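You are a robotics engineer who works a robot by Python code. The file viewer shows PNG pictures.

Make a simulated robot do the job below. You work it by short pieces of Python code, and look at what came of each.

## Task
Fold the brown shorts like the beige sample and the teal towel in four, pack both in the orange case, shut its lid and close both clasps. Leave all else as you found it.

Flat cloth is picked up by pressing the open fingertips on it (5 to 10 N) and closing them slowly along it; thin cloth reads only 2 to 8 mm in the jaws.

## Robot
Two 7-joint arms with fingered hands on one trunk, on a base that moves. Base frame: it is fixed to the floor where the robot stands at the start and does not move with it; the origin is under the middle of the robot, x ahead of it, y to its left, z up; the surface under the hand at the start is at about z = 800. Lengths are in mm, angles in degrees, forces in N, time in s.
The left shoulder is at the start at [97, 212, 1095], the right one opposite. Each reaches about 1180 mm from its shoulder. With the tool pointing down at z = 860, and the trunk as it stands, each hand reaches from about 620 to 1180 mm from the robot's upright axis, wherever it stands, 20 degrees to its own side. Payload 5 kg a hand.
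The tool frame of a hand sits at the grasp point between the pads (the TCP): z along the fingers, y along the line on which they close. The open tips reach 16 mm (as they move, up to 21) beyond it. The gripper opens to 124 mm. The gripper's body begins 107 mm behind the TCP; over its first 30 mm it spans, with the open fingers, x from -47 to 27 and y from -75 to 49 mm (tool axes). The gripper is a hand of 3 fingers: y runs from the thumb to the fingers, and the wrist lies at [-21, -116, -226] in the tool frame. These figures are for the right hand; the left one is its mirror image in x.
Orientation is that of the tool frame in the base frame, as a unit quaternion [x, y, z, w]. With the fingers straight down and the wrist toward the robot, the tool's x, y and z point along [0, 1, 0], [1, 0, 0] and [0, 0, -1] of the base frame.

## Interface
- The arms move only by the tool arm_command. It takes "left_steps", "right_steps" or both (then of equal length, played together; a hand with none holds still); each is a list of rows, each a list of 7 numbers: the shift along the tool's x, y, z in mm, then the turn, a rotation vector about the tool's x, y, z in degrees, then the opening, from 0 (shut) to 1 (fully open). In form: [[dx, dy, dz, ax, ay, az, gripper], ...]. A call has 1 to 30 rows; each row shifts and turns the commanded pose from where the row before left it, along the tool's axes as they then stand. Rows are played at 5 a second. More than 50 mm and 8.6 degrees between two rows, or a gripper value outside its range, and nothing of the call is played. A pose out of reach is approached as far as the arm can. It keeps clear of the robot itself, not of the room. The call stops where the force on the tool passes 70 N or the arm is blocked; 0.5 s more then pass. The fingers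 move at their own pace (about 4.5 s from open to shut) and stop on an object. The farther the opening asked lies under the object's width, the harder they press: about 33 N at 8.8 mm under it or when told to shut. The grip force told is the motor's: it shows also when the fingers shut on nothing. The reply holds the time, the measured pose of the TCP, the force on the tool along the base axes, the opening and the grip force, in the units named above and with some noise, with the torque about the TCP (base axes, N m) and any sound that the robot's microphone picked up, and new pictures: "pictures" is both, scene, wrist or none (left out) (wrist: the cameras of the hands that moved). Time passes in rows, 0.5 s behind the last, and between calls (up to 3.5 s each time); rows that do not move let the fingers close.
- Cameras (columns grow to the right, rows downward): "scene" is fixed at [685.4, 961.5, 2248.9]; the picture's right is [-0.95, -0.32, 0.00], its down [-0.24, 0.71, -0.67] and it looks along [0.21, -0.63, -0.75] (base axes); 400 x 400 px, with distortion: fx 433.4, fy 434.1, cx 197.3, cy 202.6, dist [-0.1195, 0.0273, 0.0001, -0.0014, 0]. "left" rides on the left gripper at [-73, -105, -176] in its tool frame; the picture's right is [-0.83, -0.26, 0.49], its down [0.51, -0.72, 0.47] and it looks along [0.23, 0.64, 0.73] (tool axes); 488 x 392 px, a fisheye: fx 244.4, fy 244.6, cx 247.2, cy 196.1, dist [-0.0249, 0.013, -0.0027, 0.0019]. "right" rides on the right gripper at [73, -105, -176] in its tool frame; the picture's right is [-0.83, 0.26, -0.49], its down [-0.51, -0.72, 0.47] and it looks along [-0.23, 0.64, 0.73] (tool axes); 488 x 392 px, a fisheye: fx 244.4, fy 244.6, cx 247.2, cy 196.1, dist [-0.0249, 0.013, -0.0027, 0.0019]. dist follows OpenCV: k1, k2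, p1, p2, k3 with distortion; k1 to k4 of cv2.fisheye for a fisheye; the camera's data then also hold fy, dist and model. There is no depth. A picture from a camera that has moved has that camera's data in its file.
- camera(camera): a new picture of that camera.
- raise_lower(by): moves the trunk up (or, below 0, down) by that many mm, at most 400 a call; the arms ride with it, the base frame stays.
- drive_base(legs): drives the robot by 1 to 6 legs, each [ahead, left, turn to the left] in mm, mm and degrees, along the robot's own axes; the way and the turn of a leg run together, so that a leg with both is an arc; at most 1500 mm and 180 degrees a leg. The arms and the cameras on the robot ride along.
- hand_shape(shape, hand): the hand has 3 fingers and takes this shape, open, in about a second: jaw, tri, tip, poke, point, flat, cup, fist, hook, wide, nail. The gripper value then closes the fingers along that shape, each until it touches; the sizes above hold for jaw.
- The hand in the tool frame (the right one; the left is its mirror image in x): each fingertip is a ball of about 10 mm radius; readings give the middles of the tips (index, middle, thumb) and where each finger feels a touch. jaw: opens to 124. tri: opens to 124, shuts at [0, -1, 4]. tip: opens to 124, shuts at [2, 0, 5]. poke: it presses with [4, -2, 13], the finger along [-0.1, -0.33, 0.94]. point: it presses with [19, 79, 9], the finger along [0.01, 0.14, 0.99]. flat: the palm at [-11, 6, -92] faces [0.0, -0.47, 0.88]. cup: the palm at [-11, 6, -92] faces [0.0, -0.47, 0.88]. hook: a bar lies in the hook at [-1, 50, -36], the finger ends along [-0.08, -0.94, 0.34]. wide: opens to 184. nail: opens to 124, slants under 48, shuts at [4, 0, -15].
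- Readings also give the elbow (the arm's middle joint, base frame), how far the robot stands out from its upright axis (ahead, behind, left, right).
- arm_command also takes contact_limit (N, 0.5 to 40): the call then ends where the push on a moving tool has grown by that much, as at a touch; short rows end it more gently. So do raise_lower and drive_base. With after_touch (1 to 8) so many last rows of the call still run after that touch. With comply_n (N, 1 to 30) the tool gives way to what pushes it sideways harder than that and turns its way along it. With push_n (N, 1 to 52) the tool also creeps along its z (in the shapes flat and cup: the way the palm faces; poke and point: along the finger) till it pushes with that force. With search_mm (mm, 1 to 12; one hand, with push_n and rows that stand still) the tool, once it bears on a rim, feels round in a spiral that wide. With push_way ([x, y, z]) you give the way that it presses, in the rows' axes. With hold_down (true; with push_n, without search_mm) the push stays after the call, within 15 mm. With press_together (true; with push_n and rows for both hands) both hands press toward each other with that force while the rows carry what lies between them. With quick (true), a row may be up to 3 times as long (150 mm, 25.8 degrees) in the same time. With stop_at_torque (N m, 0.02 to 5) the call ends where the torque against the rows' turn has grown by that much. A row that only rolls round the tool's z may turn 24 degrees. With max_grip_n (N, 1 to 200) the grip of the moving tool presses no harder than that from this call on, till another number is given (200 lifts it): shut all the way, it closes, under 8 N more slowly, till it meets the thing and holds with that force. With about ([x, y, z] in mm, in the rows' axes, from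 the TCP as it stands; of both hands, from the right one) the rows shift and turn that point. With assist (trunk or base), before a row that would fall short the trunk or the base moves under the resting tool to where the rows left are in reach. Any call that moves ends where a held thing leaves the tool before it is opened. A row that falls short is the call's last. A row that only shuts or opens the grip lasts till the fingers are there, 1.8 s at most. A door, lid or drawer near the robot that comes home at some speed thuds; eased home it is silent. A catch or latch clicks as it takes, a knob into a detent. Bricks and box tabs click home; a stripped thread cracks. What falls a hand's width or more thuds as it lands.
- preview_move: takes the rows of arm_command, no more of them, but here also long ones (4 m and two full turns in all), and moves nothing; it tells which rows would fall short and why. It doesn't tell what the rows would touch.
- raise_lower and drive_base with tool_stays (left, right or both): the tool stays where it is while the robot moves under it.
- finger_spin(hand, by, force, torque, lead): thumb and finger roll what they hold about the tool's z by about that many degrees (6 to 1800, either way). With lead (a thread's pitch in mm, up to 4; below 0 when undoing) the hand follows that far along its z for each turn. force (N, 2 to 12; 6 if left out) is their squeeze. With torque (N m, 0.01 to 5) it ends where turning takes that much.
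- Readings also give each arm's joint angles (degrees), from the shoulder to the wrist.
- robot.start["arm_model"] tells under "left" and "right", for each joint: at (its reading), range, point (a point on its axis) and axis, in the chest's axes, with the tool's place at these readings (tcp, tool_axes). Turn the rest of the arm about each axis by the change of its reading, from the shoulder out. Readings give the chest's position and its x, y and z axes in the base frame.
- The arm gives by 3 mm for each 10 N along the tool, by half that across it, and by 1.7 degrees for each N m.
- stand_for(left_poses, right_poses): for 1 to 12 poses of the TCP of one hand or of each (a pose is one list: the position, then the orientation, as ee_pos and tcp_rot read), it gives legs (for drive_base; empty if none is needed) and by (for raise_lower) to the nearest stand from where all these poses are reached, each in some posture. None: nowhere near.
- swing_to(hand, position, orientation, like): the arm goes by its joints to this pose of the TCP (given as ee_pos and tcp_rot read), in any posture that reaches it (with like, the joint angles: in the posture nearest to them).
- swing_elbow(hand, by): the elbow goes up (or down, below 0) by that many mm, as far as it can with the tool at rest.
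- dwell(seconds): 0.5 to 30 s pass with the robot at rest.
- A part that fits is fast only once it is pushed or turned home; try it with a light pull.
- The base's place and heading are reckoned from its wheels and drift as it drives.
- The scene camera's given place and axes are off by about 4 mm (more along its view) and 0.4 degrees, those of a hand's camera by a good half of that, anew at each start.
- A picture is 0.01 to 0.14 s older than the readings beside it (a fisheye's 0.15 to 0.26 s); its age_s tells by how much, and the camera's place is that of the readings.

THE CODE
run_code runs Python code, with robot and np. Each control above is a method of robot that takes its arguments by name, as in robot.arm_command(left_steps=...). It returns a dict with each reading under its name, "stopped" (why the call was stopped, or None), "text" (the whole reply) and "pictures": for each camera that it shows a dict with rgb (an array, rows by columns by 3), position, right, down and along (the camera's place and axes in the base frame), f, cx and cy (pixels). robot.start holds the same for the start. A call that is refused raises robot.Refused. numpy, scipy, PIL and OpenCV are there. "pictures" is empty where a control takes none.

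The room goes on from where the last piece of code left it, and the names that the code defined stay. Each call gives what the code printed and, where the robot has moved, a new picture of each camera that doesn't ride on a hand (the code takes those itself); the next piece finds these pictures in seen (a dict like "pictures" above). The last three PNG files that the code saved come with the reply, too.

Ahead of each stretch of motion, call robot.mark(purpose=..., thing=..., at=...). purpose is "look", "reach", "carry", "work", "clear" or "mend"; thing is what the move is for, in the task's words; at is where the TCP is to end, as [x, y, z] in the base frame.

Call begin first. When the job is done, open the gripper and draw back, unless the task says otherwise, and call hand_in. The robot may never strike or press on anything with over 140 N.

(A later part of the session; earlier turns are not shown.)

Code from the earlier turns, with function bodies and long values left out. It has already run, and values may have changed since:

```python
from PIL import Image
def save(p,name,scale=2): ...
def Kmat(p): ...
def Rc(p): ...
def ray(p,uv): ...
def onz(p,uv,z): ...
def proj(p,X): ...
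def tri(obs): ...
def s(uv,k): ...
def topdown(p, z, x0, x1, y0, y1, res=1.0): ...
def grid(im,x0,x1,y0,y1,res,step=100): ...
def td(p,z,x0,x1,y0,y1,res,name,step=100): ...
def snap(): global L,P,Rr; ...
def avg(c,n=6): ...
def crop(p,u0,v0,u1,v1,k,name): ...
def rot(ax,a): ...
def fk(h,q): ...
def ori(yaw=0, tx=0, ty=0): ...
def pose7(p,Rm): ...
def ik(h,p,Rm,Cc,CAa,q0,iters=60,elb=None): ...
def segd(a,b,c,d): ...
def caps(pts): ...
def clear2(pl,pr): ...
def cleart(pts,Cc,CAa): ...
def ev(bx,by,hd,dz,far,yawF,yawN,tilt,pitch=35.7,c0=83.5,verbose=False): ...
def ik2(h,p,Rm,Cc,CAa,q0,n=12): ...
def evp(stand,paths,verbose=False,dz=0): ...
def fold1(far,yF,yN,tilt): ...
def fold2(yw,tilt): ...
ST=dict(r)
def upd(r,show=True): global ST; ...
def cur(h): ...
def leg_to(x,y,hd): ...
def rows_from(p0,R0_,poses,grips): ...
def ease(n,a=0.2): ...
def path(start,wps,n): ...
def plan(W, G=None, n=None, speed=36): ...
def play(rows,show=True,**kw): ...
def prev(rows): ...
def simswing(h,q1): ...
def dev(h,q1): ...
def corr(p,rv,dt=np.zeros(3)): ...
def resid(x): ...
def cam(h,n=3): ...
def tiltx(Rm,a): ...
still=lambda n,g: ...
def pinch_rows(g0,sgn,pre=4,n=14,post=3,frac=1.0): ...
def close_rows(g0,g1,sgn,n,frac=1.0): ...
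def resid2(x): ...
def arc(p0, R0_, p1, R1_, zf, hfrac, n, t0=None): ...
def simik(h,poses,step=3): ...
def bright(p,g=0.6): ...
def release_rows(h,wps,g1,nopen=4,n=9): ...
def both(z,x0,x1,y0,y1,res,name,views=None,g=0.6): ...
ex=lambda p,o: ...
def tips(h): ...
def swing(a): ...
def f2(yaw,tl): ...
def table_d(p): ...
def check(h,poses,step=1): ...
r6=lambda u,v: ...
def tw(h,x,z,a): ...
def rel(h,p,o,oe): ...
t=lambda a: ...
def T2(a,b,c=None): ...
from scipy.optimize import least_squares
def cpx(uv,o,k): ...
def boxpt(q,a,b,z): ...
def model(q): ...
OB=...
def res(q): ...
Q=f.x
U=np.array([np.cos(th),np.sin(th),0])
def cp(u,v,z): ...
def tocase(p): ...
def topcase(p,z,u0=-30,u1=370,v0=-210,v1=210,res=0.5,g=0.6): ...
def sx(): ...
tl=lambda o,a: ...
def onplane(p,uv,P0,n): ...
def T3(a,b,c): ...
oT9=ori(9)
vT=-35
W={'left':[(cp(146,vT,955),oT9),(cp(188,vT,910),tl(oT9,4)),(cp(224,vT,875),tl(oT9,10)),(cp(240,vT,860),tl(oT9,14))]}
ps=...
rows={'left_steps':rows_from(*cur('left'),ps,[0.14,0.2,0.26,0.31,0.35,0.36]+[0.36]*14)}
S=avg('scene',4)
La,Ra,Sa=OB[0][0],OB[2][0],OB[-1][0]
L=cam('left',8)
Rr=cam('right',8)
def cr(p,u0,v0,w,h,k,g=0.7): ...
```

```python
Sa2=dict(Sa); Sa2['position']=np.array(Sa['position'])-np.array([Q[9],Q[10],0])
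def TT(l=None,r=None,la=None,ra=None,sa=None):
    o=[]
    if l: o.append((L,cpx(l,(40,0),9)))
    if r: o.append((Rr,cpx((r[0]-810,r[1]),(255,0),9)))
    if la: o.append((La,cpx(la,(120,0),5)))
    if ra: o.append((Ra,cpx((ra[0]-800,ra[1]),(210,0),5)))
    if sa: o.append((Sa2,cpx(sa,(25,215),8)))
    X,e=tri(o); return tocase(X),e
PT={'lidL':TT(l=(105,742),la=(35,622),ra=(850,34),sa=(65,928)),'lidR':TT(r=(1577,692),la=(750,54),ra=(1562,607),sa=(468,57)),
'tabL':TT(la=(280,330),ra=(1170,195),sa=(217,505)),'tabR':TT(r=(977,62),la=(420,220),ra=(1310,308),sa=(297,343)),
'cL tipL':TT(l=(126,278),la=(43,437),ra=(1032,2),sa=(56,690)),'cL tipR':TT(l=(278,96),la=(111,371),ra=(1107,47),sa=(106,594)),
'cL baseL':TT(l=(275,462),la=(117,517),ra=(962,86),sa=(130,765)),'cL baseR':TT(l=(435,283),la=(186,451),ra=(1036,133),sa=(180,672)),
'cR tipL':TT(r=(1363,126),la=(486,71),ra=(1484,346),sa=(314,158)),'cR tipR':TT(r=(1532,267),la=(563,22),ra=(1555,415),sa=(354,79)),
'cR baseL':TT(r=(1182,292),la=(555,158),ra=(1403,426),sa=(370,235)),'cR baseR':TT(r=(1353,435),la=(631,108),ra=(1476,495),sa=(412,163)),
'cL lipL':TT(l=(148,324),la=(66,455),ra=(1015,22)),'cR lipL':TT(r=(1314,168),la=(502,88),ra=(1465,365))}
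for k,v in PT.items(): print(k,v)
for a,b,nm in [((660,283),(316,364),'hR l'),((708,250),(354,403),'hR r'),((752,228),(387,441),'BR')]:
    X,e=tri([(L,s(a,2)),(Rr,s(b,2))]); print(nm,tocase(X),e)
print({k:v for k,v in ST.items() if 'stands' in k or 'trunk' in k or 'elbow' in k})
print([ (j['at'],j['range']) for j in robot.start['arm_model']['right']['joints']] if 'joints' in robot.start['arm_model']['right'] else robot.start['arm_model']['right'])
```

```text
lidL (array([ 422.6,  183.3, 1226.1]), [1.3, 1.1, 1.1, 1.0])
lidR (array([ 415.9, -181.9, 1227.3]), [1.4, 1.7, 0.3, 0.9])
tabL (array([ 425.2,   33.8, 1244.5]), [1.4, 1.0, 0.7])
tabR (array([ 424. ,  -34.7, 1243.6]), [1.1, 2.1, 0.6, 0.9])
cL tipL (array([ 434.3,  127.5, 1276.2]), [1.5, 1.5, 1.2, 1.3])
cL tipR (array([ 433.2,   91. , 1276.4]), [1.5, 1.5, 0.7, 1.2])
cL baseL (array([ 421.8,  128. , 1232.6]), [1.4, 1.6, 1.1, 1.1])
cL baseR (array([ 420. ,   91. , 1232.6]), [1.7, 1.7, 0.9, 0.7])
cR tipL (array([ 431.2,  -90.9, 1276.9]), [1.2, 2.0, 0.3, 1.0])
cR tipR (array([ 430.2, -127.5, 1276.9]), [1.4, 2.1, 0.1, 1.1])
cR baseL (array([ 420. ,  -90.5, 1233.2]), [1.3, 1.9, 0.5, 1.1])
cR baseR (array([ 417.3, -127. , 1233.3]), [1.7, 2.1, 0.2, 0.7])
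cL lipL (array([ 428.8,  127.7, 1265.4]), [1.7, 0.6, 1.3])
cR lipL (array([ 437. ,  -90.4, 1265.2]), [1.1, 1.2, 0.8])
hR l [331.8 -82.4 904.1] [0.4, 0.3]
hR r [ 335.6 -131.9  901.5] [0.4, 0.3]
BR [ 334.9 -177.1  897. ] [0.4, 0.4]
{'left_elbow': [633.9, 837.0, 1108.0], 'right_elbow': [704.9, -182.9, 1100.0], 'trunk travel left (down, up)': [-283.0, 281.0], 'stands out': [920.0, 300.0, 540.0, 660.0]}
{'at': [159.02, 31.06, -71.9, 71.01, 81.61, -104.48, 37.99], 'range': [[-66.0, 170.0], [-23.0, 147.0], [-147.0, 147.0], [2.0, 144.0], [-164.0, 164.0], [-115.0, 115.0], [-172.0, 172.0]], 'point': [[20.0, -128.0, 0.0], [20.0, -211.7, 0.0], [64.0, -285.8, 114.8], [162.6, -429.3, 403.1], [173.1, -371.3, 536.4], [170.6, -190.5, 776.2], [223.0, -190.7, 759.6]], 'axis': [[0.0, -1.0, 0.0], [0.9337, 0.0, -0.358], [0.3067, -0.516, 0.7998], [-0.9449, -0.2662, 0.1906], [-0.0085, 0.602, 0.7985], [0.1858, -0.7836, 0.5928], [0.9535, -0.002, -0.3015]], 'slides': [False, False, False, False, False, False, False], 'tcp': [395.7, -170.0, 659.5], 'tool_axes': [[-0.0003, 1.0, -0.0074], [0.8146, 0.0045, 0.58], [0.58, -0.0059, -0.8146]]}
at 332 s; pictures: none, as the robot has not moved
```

```python
print('table back edge',onz(L,s((826,187),2),800),onz(L,s((755,212),2),800),onz(Rr,s((410,434),2),800),onz(Rr,s((197,128),2),800),onz(Rr,s((130,10),2),800))
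X,e=tri([(Ra,s((404,54),2)),(L,s((186,260),2))]);print('sign',X,e)
HU,HZ=338.,900.
def lidpose(al,r,phi,v=3,off=0,yaw=0):
    a=np.radians(al); return (cp(HU-r*np.cos(a)+off*np.sin(a),v,HZ+r*np.sin(a)+off*np.cos(a)), tl(ori(9+yaw),-phi))
Wr=[(cp(300,-110,1235),tl(ori(15),-18)),(cp(385,-10,1305),tl(ori(9),-22)),lidpose(104,385,22),lidpose(104,326,22)]
o=prev(plan({'right':Wr},n=25)); print(o['text'][:500]); simik('right',Wr,1)
# after driving back 170
sh=170*U
Wd=[lidpose(76,328,22),lidpose(60,332,32),lidpose(40,335,43),lidpose(20,338,50),lidpose(8,340,54),lidpose(0,341,55)]
Wd2=[(p+sh,o) for p,o in Wd]
o=prev(plan({'right':Wr+Wd2},n=30)); print(o['text'][:500]); simik('right',Wr+Wd2,1)
```

```text
table back edge [[1301.5  137.9  800. ]] [[1310.   235.2  800. ]] [[1308.5  298.5  800. ]] [[1328.8  951.4  800. ]] [[1356.2 1620.2  800. ]]
sign [1337.2  774.2 1099.6] [2.9, 3.8]
25 rows; every row is in reach
right fingertips at the last pose, as now bent (base frame): [[1283.0, 497.0, 1225.0], [1286.0, 472.0, 1225.0], [1214.0, 477.0, 1197.0]]
every row is in reach
right fingertips at the last pose, as now bent (base frame): [[1283.0, 497.0, 1225.0], [1286.0, 472.0, 1225.0], [1214.0, 477.0, 1197.0]]
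right 0 [1150.2  352.1 1235. ] [135.3  30.3 -63.8  81.2  55.  -81.5  38.8] 0 elb [ 779.7  -26.5 1180.2] wr [ 980.5  291.4 1414.5]
right 1 [1218.5  464.2 1305. ] [142.1  11.9 -66.   54.8  48.5 -76.1  39.3] 0 elb [ 786.5  124.1 1241.5] wr [1032.2  413.  1470.5]
right 2 [1262.   484.3 1273.6] [141.1   6.7 -66.7  43.9  47.7 -69.8  36. ] 0 elb [ 786.1  167.5 1234. ] wr [1075.5  433.1 1438.9]
right 3 [1247.9  482.  1216.3] [136.3  11.8 -68.2  55.9  45.2 -71.2  42.6] 0 elb [ 799.1  127.3 1194.1] wr [1061.6  430.8 1381.8]
30 rows; right hand would fall short: row 20, 21, 22, 23, 24, 25, 26, 27, 28, 29, 30 (row 20: the arm would meet the other arm; short by 37.0 mm and 3.0 degrees; another posture of the arm reaches the last pose; with assist the robot looks for a place from which the rows are in reach)
right fingertips at the last pose, as now bent (base frame): [[1026.0, 456.0, 927.0], [1029.0, 431.0, 927.0], [982.0, 440.0, 865.0]]
right hand would fall short: row 20, 21, 22, 23, 24, 25, 26, 27, 28, 29, 30 (row 20: the arm would meet the other arm; short by 37.0 mm and 3.0 degrees; another posture of the arm reaches the last pose; with assist the robot looks for a place from which the rows are in reach)
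right fingertips at the last pose, as now bent (base frame): [[1026.0, 456.0, 927.0], [1029.0, 431.0, 927.0], [982.0, 440.0, 865.0]]
right 0 [1150.2  352.1 1235. ] [135.3  30.3 -63.8  81.2  55.  -81.5  38.8] 0 elb [ 779.7  -26.5 1180.2] wr [ 980.5  291.4 1414.5]
right 1 [1218.5  464.2 1305. ] [142.1  11.9 -66.   54.8  48.5 -76.1  39.3] 0 elb [ 786.5  124.1 1241.5] wr [1032.2  413.  1470.5]
right 2 [1262.   484.3 1273.6] [141.1   6.7 -66.7  43.9  47.7 -69.8  36. ] 0 elb [ 786.1  167.5 1234. ] wr [1075.5  433.1 1438.9]
right 3 [1247.9  482.  1216.3] [136.3  11.8 -68.2  55.9  45.2 -71.2  42.6] 0 elb [ 799.1  127.3 1194.1] wr [1061.6  430.8 1381.8]
right 4 [1259.5  483.9 1218.3] [136.8  10.3 -68.1  52.1  45.5 -69.7  40.9] 0 elb [ 797.8  139.9 1198. ] wr [1073.4  432.7 1383.9]
right 5 [1174.   470.3 1187.5] [131.6  22.7 -70.8  83.6  33.9 -74.6  58.8] 0 elb [ 799.7   37.8 1151.5] wr [ 962.3  415.  1317.5]
right 6 [1084.5  456.  1115.3] [124.5  30.9 -75.1 107.5  16.2 -80.1  73.9] 0 elb [ 787.6  -27.3 1093.2] wr [ 852.2  397.5 1201.2]
right 7 [1024.2  446.5 1015.6] [115.9  34.3 -81.8 119.3  -2.3 -84.7  83.5] 0 elb [ 773.4  -54.1 1027.5] wr [ 783.5  386.7 1071.7]
right 8 [1005.4  443.5  947.3] [110.   34.9 -86.9 120.8 -15.  -85.6  88.7] 0 elb [762.2 -60.  983.7] wr [761.3 383.  986.1]
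right 9 [1001.1  442.8  900. ] [106.6  34.7 -89.8 119.4 -21.1 -85.2  91.7] 0 elb [754.8 -60.1 958. ] wr [756.5 382.3 934.4]
at 332 s; pictures: scene
```

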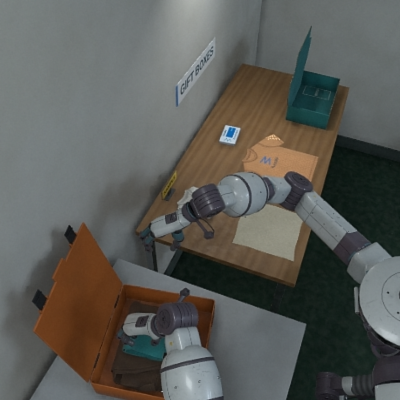

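```python
Wr=[(cp(265,-135,1205),tl(ori(17),-18)),lidpose(104,374,26,v=-15,off=-75),lidpose(104,366,26,off=-25)]
Wl=[(cp(150,170,1025),ori(0)),(cp(110,255,1025),tl(ori(-8),-10))]
rows=plan({'right':Wr,'left':Wl},{'right':0.32,'left':0.6},speed=30); print(prev(rows)['text'][:40])
robot.mark(purpose='reach',thing='lid of the orange case',at=[float(x) for x in lidpose(104,324,26)[0]])
play(rows)
L=cam('left');Rr=cam('right');S=avg('scene',4)
def mk(p,Xs,k=2,g=0.8):
    import cv2
    im=np.array(Image.fromarray(bright(p,g)['rgb']).resize((p['rgb'].shape[1]*k,p['rgb'].shape[0]*k),Image.LANCZOS))
    for uv in proj(p,np.array(Xs,float)): cv2.circle(im,tuple(int(round(x)) for x in (uv+.5)*k-.5),3,(0,255,0),1)
    return im
ks=['tabL','tabR','lidL','lidR','cL tipL','cL tipR','cR tipL','cR tipR']
Xs=[cp(*PT[k][0]) for k in ks]
Image.fromarray(mk(Rr,Xs)).save('R.png'); Image.fromarray(mk(L,Xs)).save('L.png'); crop(bright(S,0.7),0,170,200,400,4,'c.png')
```

```text
15 rows; every row is in reach
left fingertips at the last pose, as now bent (base frame): [[935.0, 669.0, 1025.0], [938.0, 693.0, 1026.0], [873.0, 687.0, 1016.0]]
right fingertips at the last pose, as now bent (base frame): [[1268.0, 495.0, 1272.0], [1271.0, 470.0, 1272.0], [1201.0, 475.0, 1239.0]]
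every row is in reach
left fingertips at
t 336.1 stopped None base [198.0, 309.0, 9.2] chest [279.6, 322.9, 1106.6]
  left [904.6, 682.1, 1025.4] F [0.5, -0.2, -0.5] open 74.5 grip 0.2 q [120.8, 63.5, -66.3, 117.0, 67.5, -72.0, 35.9]
  right [1234.0, 480.0, 1260.3] F [-0.1, -0.2, -0.2] open 39.2 grip 0.0 q [138.5, 13.0, -68.6, 58.9, 44.4, -71.5, 44.3]
  | left joints allow a turn about the tool's z of: [200.0, -140.0]
  | right joints allow a turn about the tool's z of: [60.0, -70.0]
at 336 s; pictures: scene, R.png, L.png, c.png
```

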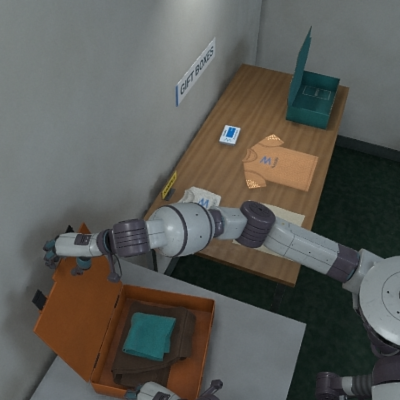

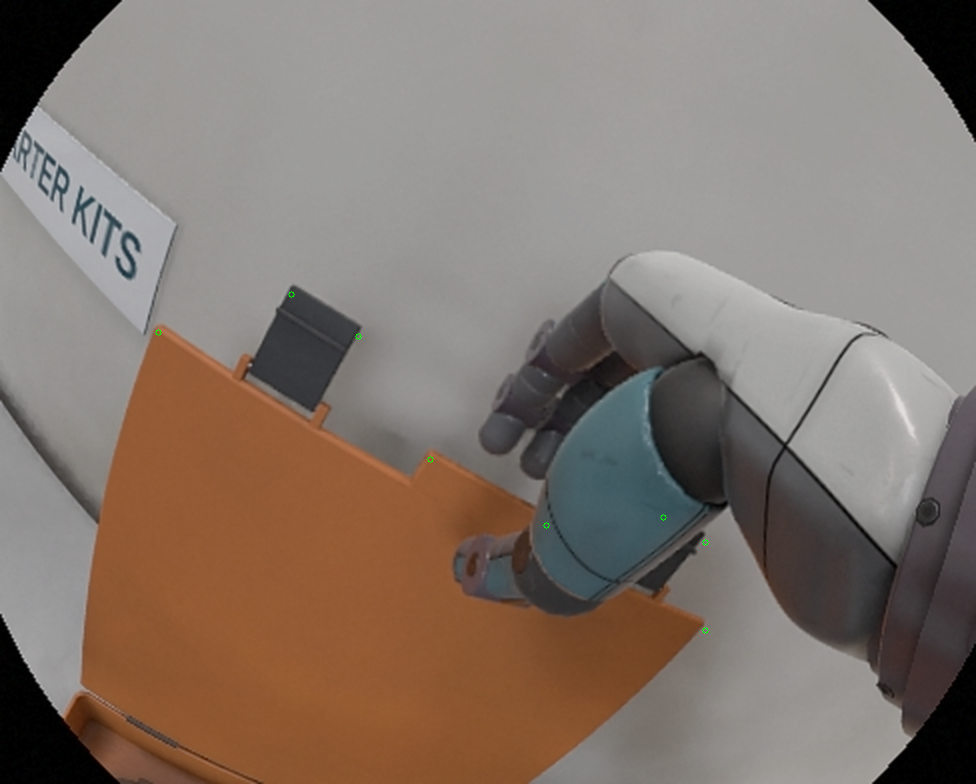

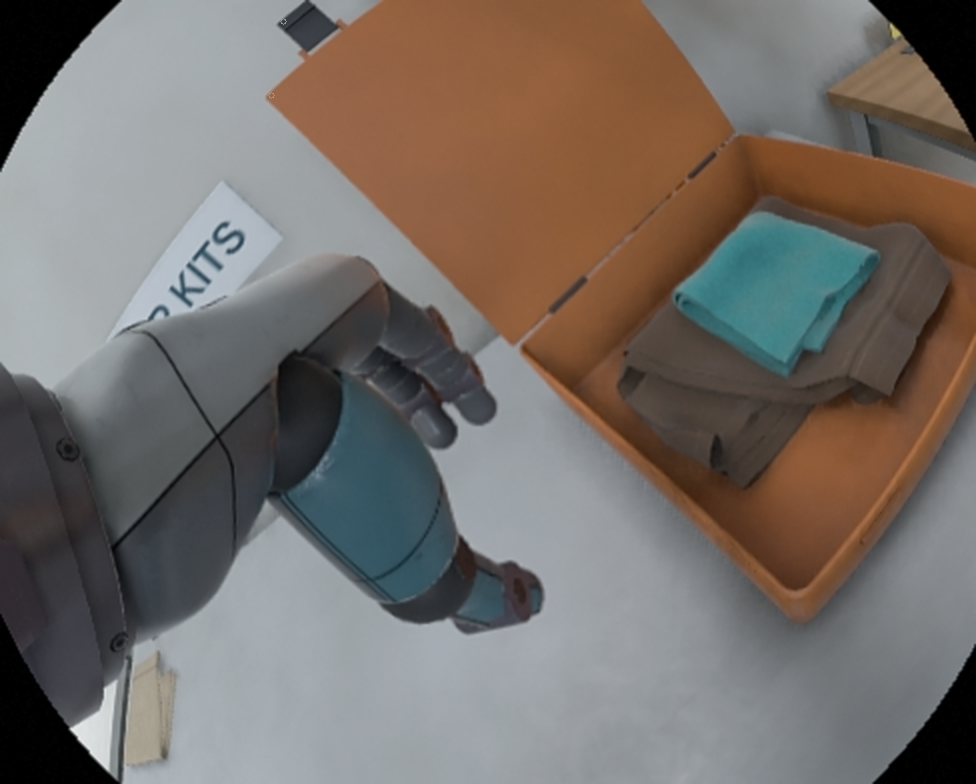

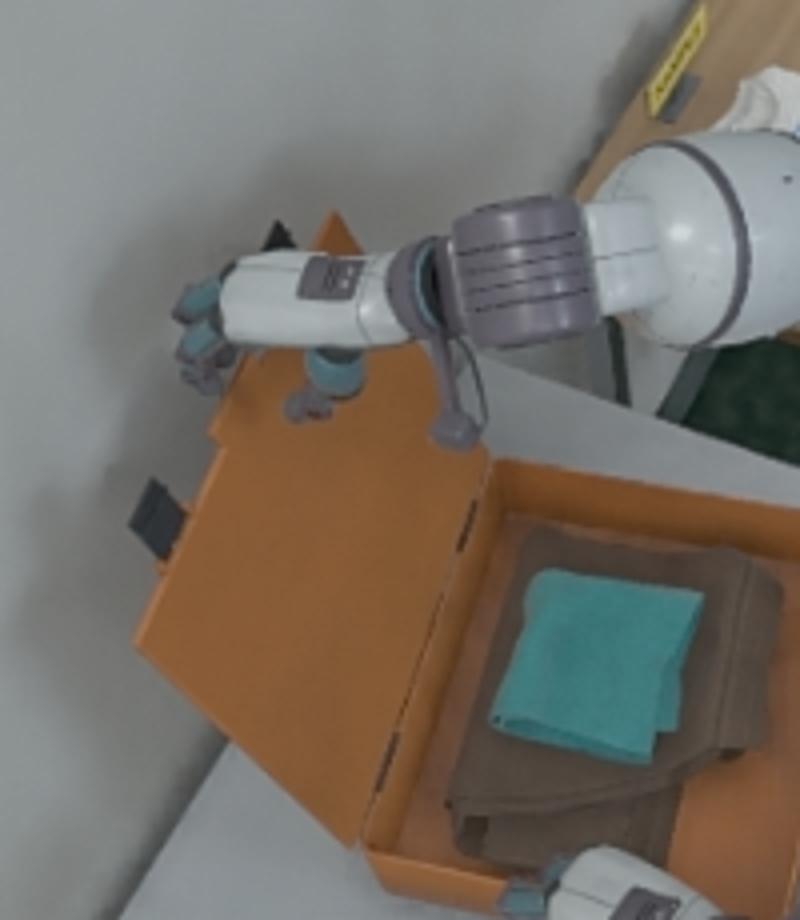

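```python
Wr=[lidpose(104,358,26,off=-3),lidpose(104,342,26,off=1),lidpose(104,326,26,off=1)]
play(plan({'right':Wr},{'right':0.2},n=8),contact_limit=6)
print(tocase(np.array(tips('right'))))
Rr=cam('right');S=avg('scene',4)
Image.fromarray(mk(Rr,Xs)).save('R.png'); crop(bright(S,0.7),0,200,130,330,7,'c.png')
```

```text
t 338.8 stopped None base [198.0, 309.0, 9.2] chest [280.0, 322.8, 1106.4]
  left [904.7, 681.9, 1025.4] F [0.5, 0.1, -0.2] open 74.5 grip 0.1 q [120.8, 63.6, -66.3, 117.0, 67.6, -71.9, 36.0]
  right [1249.7, 481.7, 1215.7] F [0.1, 0.4, 0.3] open 25.2 grip 0.1 q [135.1, 13.4, -68.9, 60.0, 41.1, -69.3, 46.4]
  | right joints allow a turn about the tool's z of: [70.0, -70.0]
[[ 441.2   10.1 1220.8]
 [ 440.3  -12.5 1221.4]
 [ 399.4    2.8 1202.1]]
at 339 s; pictures: scene, R.png, c.png
```

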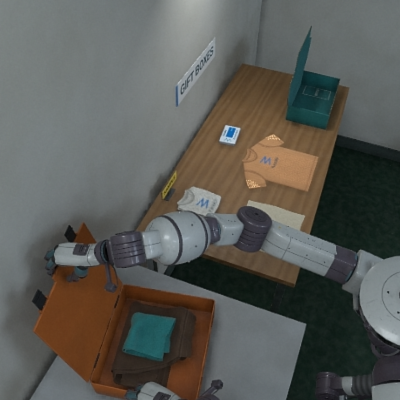

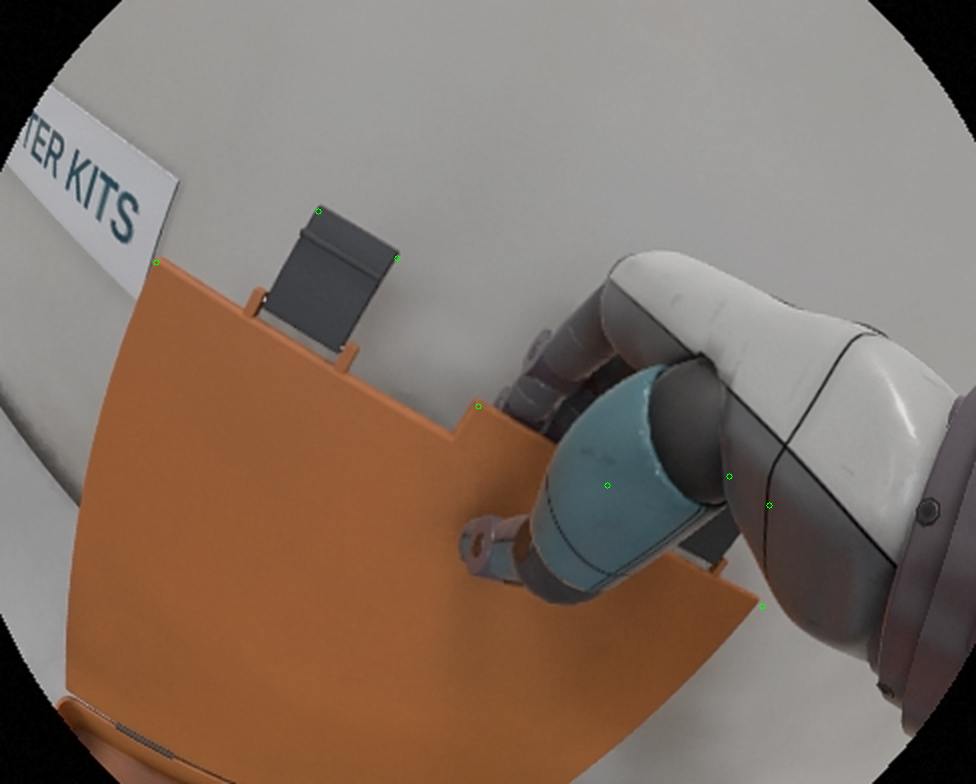

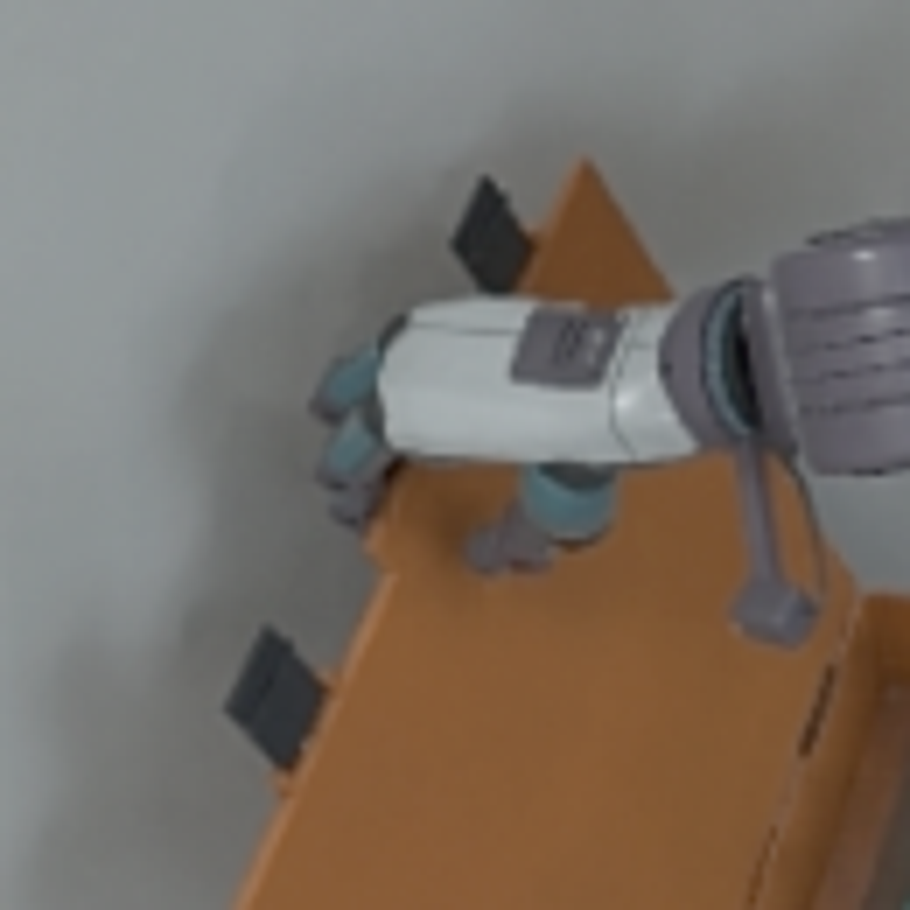

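```python
robot.mark(purpose='work',thing='lid of the orange case',at=[float(x) for x in lidpose(0,341,55)[0]])
r=robot.drive_base(legs=[[-165,0,0]],contact_limit=12); upd(r)
print(tocase(cur('right')[0]),tocase(np.array(tips('right'))))
L=cam('left');Rr=cam('right');S=avg('scene',4)
save(bright(Rr,0.8),'R.png');save(bright(L,0.8),'L.png'); crop(bright(S,0.7),30,200,230,400,5,'c.png')
```

```text
t 345.5 stopped None base [37.8, 288.1, 9.1] chest [118.6, 297.2, 1106.6]
  left [744.3, 654.5, 1025.3] F [0.4, 0.4, -0.3] open 74.5 grip 0.1 q [120.8, 63.6, -66.3, 117.0, 67.5, -71.9, 36.0]
  right [1088.7, 453.5, 1215.9] F [-0.3, 0.0, 0.2] open 24.5 grip 0.0 q [135.2, 13.4, -68.9, 60.0, 41.2, -69.4, 46.3]
  | right_touch: [-, -, [-0.3, -14.5, 4.8]]
[ 255.2   -0.2 1215.9] [[ 277.8    7.5 1221. ]
 [ 276.8  -15.1 1221.6]
 [ 235.5   -0.5 1201.3]]
at 345 s; pictures: scene, R.png, L.png, c.png
```

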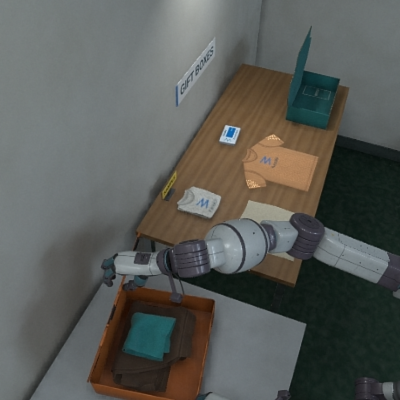

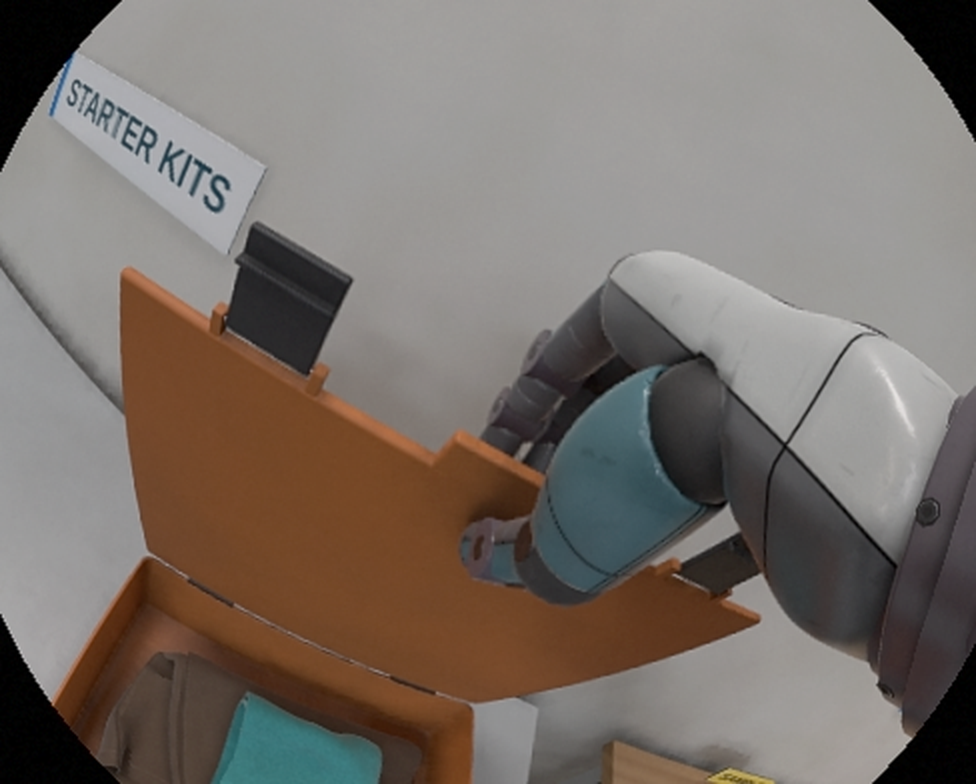

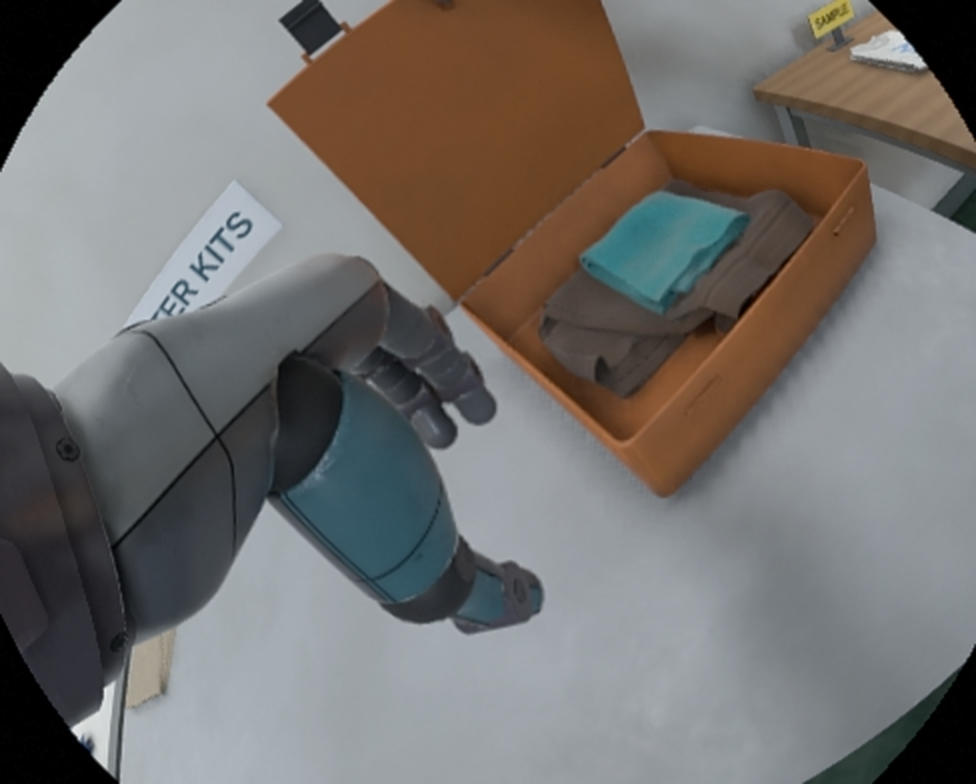

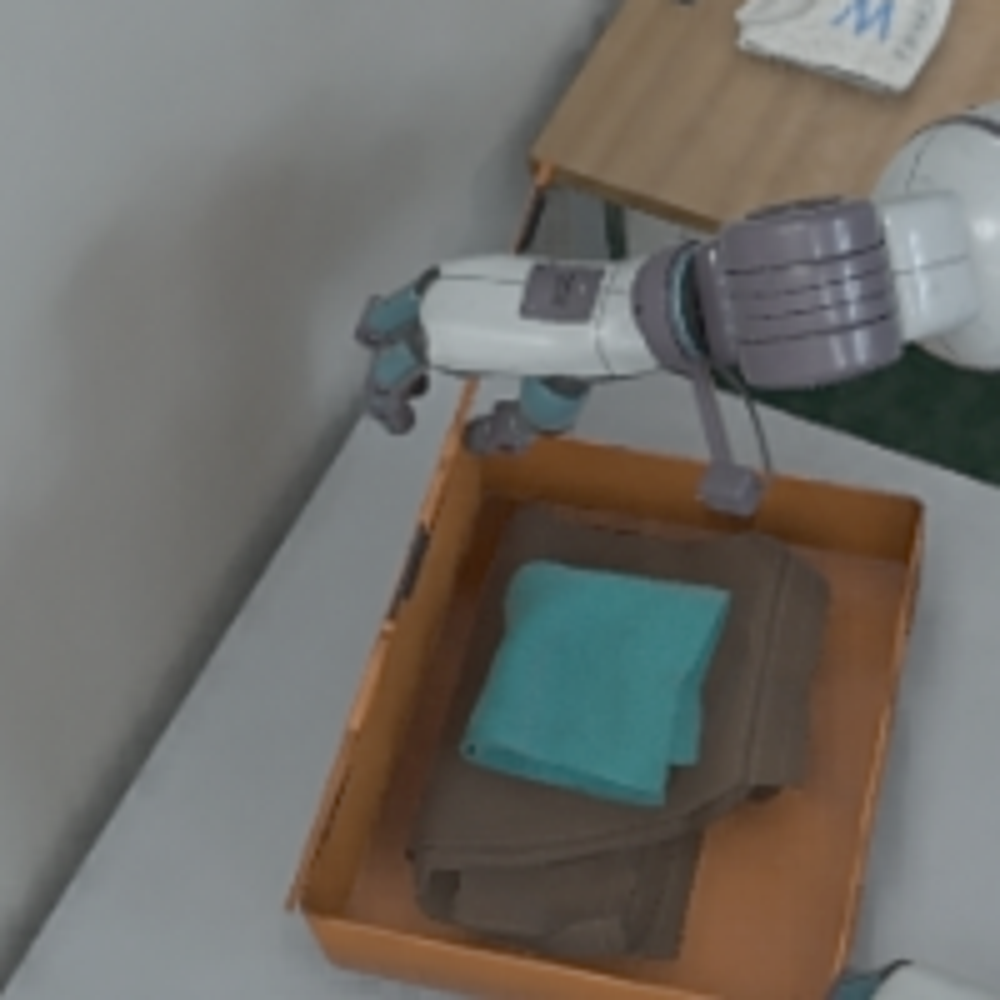

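```python
OB2=[(L,'FL',(622,445)),(L,'FR',(864,161)),(L,'BL',(461,302)),(L,'BR',(648,130)),(Rr,'BL',(147,558)),(Rr,'BR',(472,706)),(L,'FLb',(667,496)),(L,'FRb',(876,240))]
def res2(d):
    q=Q.copy(); q[:3]+=d; P=model(q); P['FLb']=boxpt(q,3,q[3]/2-3,801); P['FRb']=boxpt(q,3,-q[3]/2+3,801)
    return np.concatenate([proj(p,P[k])[0]-np.ravel(s(uv,2)) for p,k,uv in OB2])
f=least_squares(res2,[0,0,0]); print(f.x.round(2),res2(f.x).round(1))
for uv in [(686,413),(718,379),(835,234),(852,209)]:
    print('catch',tocase(onplane(L,s(uv,2),cp(f.x[0]-2,0,0),U)))
Image.fromarray(cr(L,290,70,160,190,5)).save('a.png')
```

```text
[ 0.9  4.7 -0.1] [ 1.   0.1  1.   0.6 -0.1 -0.4  0.4 -0.6  0.  -1.3 -0.7 -0.2 -1.   0.3  0.1 -1.4]
catch [ -1.1 134.4 876.4]
catch [ -1.1  97.2 875.3]
catch [ -1.1 -84.7 876.5]
catch [  -1.1 -122.7  878.2]
at 345 s; pictures: a.png
```

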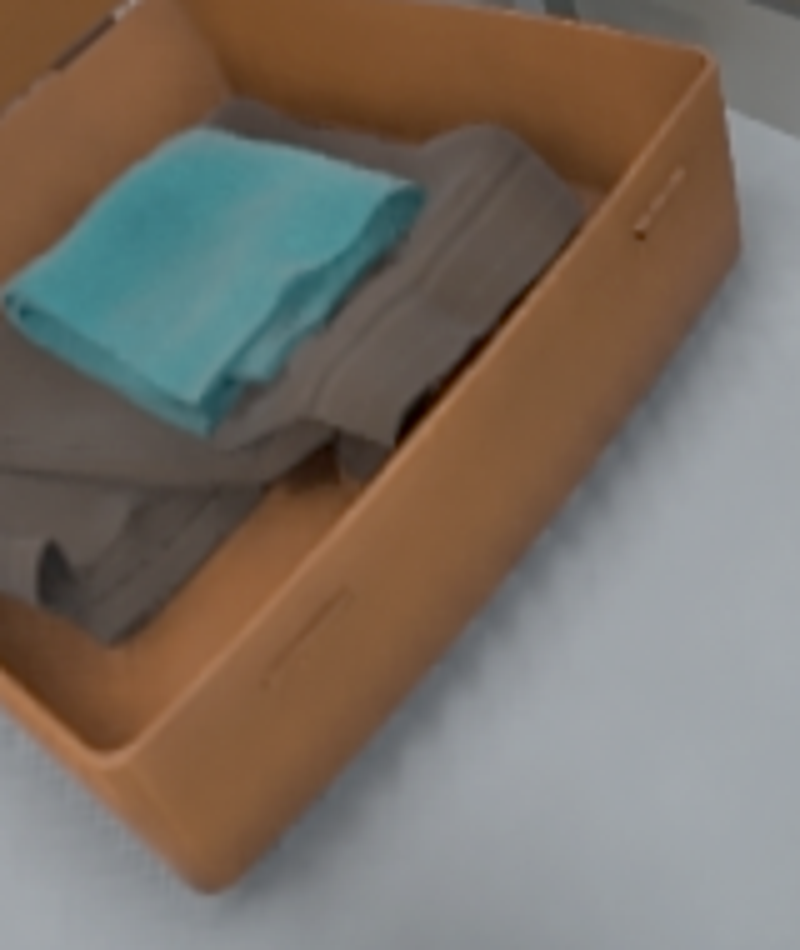

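```python
Q[:3]+=f.x; th=np.radians(Q[2]); U=np.array([np.cos(th),np.sin(th),0]); V=np.array([-np.sin(th),np.cos(th),0]); F0=np.array([Q[0],Q[1],0]); Q[9:11]-=f.x[:2]
def thpose(al,r,phi,v=-3,g=0.2,yaw=0):
    p,o=lidpose(al,r,phi,v=v,off=-13,yaw=yaw); return (p-o@np.array([0,-(11+61*g),3.]),o)
Wd=[thpose(62,324,32),thpose(50,329,38),thpose(38,334,44),thpose(26,339,49),thpose(15,345,53),thpose(6,351,55)]
rows=plan({'right':Wd},n=22); print(prev(rows)['text'][:60]); check('right',Wd+[thpose(-1,351,55)]); simik('right',Wd+[thpose(-1,351,55)],3)
play(rows)
print(tocase(np.array(tips('right'))))
L=cam('left');Rr=cam('right');S=avg('scene',4)
save(bright(Rr,0.8),'R.png');save(bright(L,0.8),'L.png'); crop(bright(S,0.7),70,220,270,400,5,'c.png')
```

```text
22 rows; every row is in reach
right fingertips at the last pose, as now bent (base frame): [[851.0, 426.0, 960.0], [855.0, 403.0, 960.0], [826.0, 413.0, 923.0]]
every row is in reach
right fingertips at the last pose, as 
right (ik err, forearm axis to table, camera to table) [(0, 355, 488), (0, 324, 434), (0, 289, 367), (0, 249, 293), (0, 210, 219), (0, 172, 159), (0, 136, 117), (0, 136, 117)]
right 2 [ 918.4  428.  1113.7] [123.7  31.1 -75.1 108.7  14.6 -80.4  74.3] 0 elb [ 624.7  -56.5 1089. ] wr [ 684.8  369.4 1195.4]
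right 5 [836.5 415.1 944.5] [109.1  34.9 -87.2 121.6 -17.1 -86.2  88.8] 0 elb [597.6 -88.3 978.1] wr [591.8 354.8 978.9]
right 6 [836.2 415.  901.6] [106.2  34.7 -89.5 119.9 -21.3 -85.4  91.3] 0 elb [591.4 -87.8 956.9] wr [591.5 354.7 936. ]
t 350.3 stopped None base [37.7, 288.1, 9.1] chest [118.5, 297.2, 1106.3]
  left [744.1, 654.6, 1025.5] F [0.4, 0.3, -0.1] open 74.5 grip 0.0 q [120.9, 63.6, -66.3, 117.0, 67.6, -72.0, 36.0]
  right [836.2, 415.2, 944.7] F [0.1, 0.5, -1.3] open 24.5 grip 0.0 q [108.2, 34.9, -86.2, 121.6, -17.3, -85.9, 87.8]
  | right_touch: [-, -, [-0.5, -19.7, -9.0]]
  | right joints allow a turn about the tool's z of: [110.0, -110.0]
[[ 15.5   5.2 960. ]
 [ 14.6 -17.4 960.2]
 [-12.4  -2.7 922.9]]
at 350 s; pictures: scene, R.png, L.png, c.png
```

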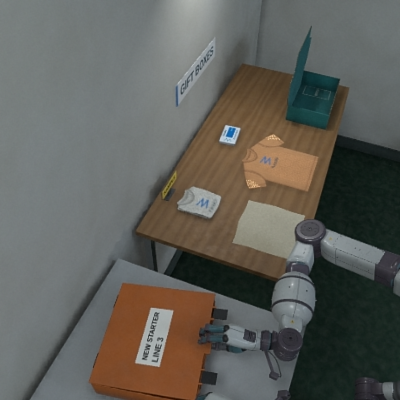

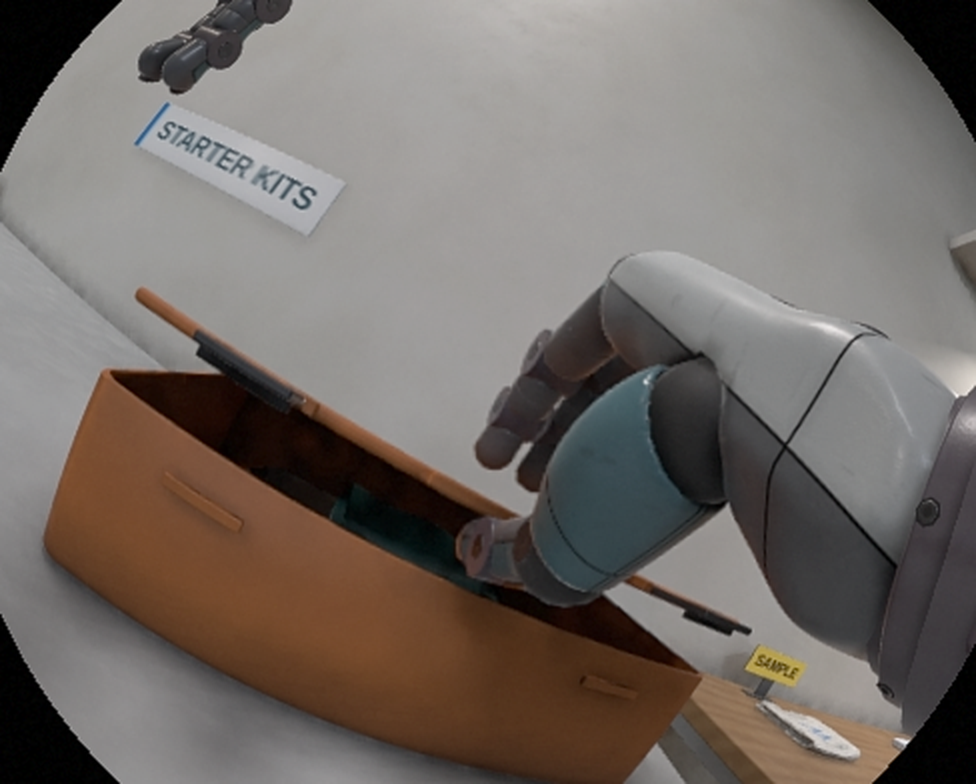

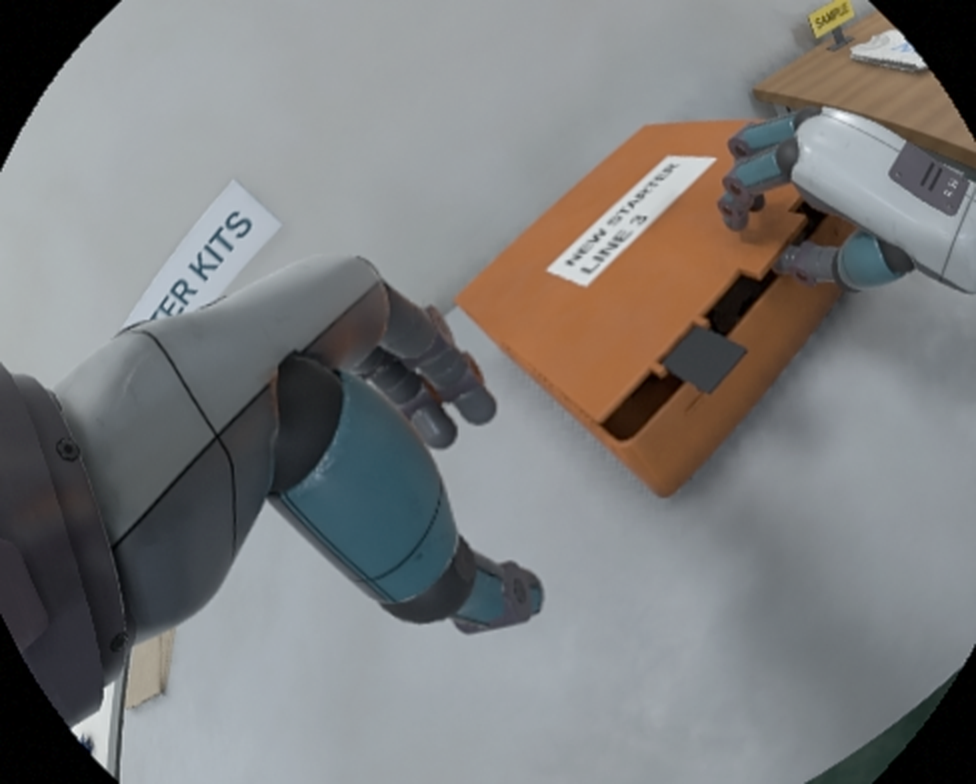

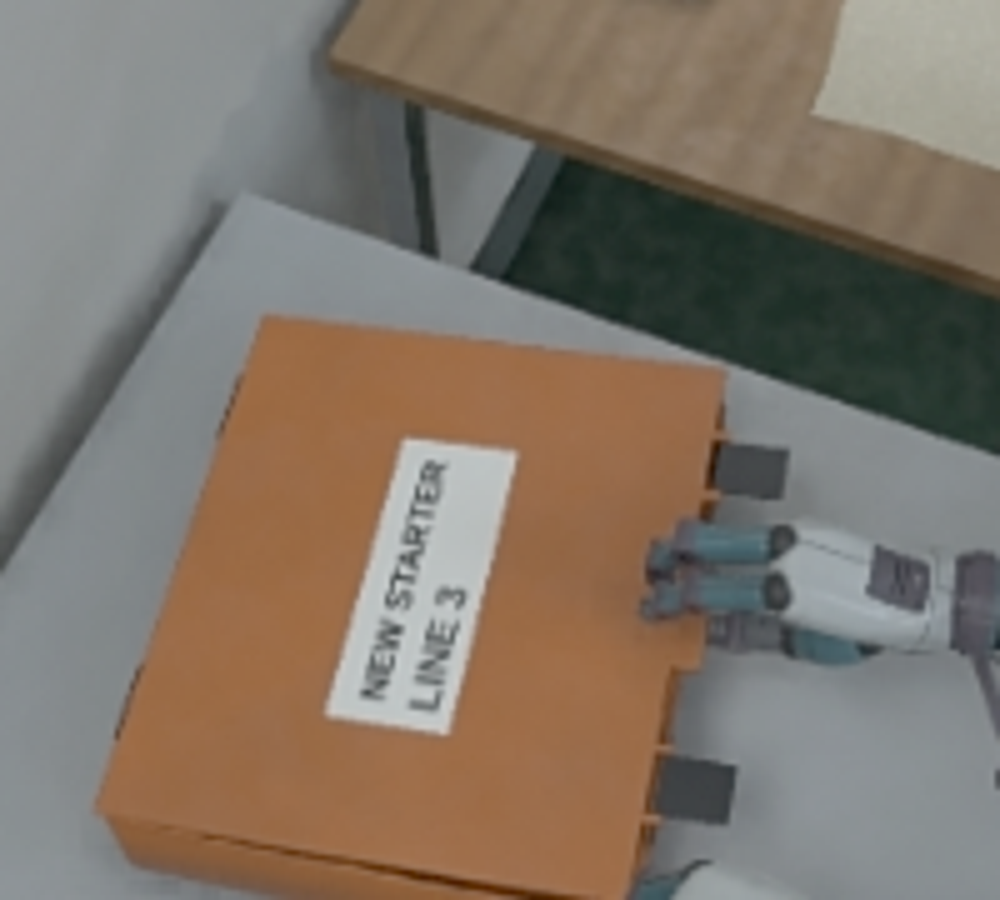

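```python
play(plan({'right':[thpose(2.5,352,55),thpose(-1.2,353,55)]},n=9),contact_limit=6)
print(tocase(np.array(tips('right'))))
L=cam('left');Rr=cam('right');S=avg('scene',4)
save(bright(Rr,0.8),'R.png');save(bright(L,0.8),'L.png'); crop(bright(S,0.7),70,220,270,400,5,'c.png')
```

```text
t 352.8 stopped None base [37.7, 288.1, 9.1] chest [118.3, 297.1, 1106.6]
  left [744.0, 654.4, 1025.6] F [0.8, 0.0, 0.1] open 74.5 grip 0.0 q [120.8, 63.6, -66.3, 117.0, 67.6, -72.0, 36.0]
  right [833.9, 415.1, 900.4] F [-0.5, 0.4, 0.7] open 24.5 grip 0.1 q [104.8, 34.5, -88.3, 120.0, -22.2, -85.7, 90.5]
  | right joints allow a turn about the tool's z of: [120.0, -120.0]
[[ 13.2   5.2 915.8]
 [ 12.1 -17.4 915.9]
 [-14.4  -2.2 880.4]]
at 353 s; pictures: scene, R.png, L.png, c.png
```

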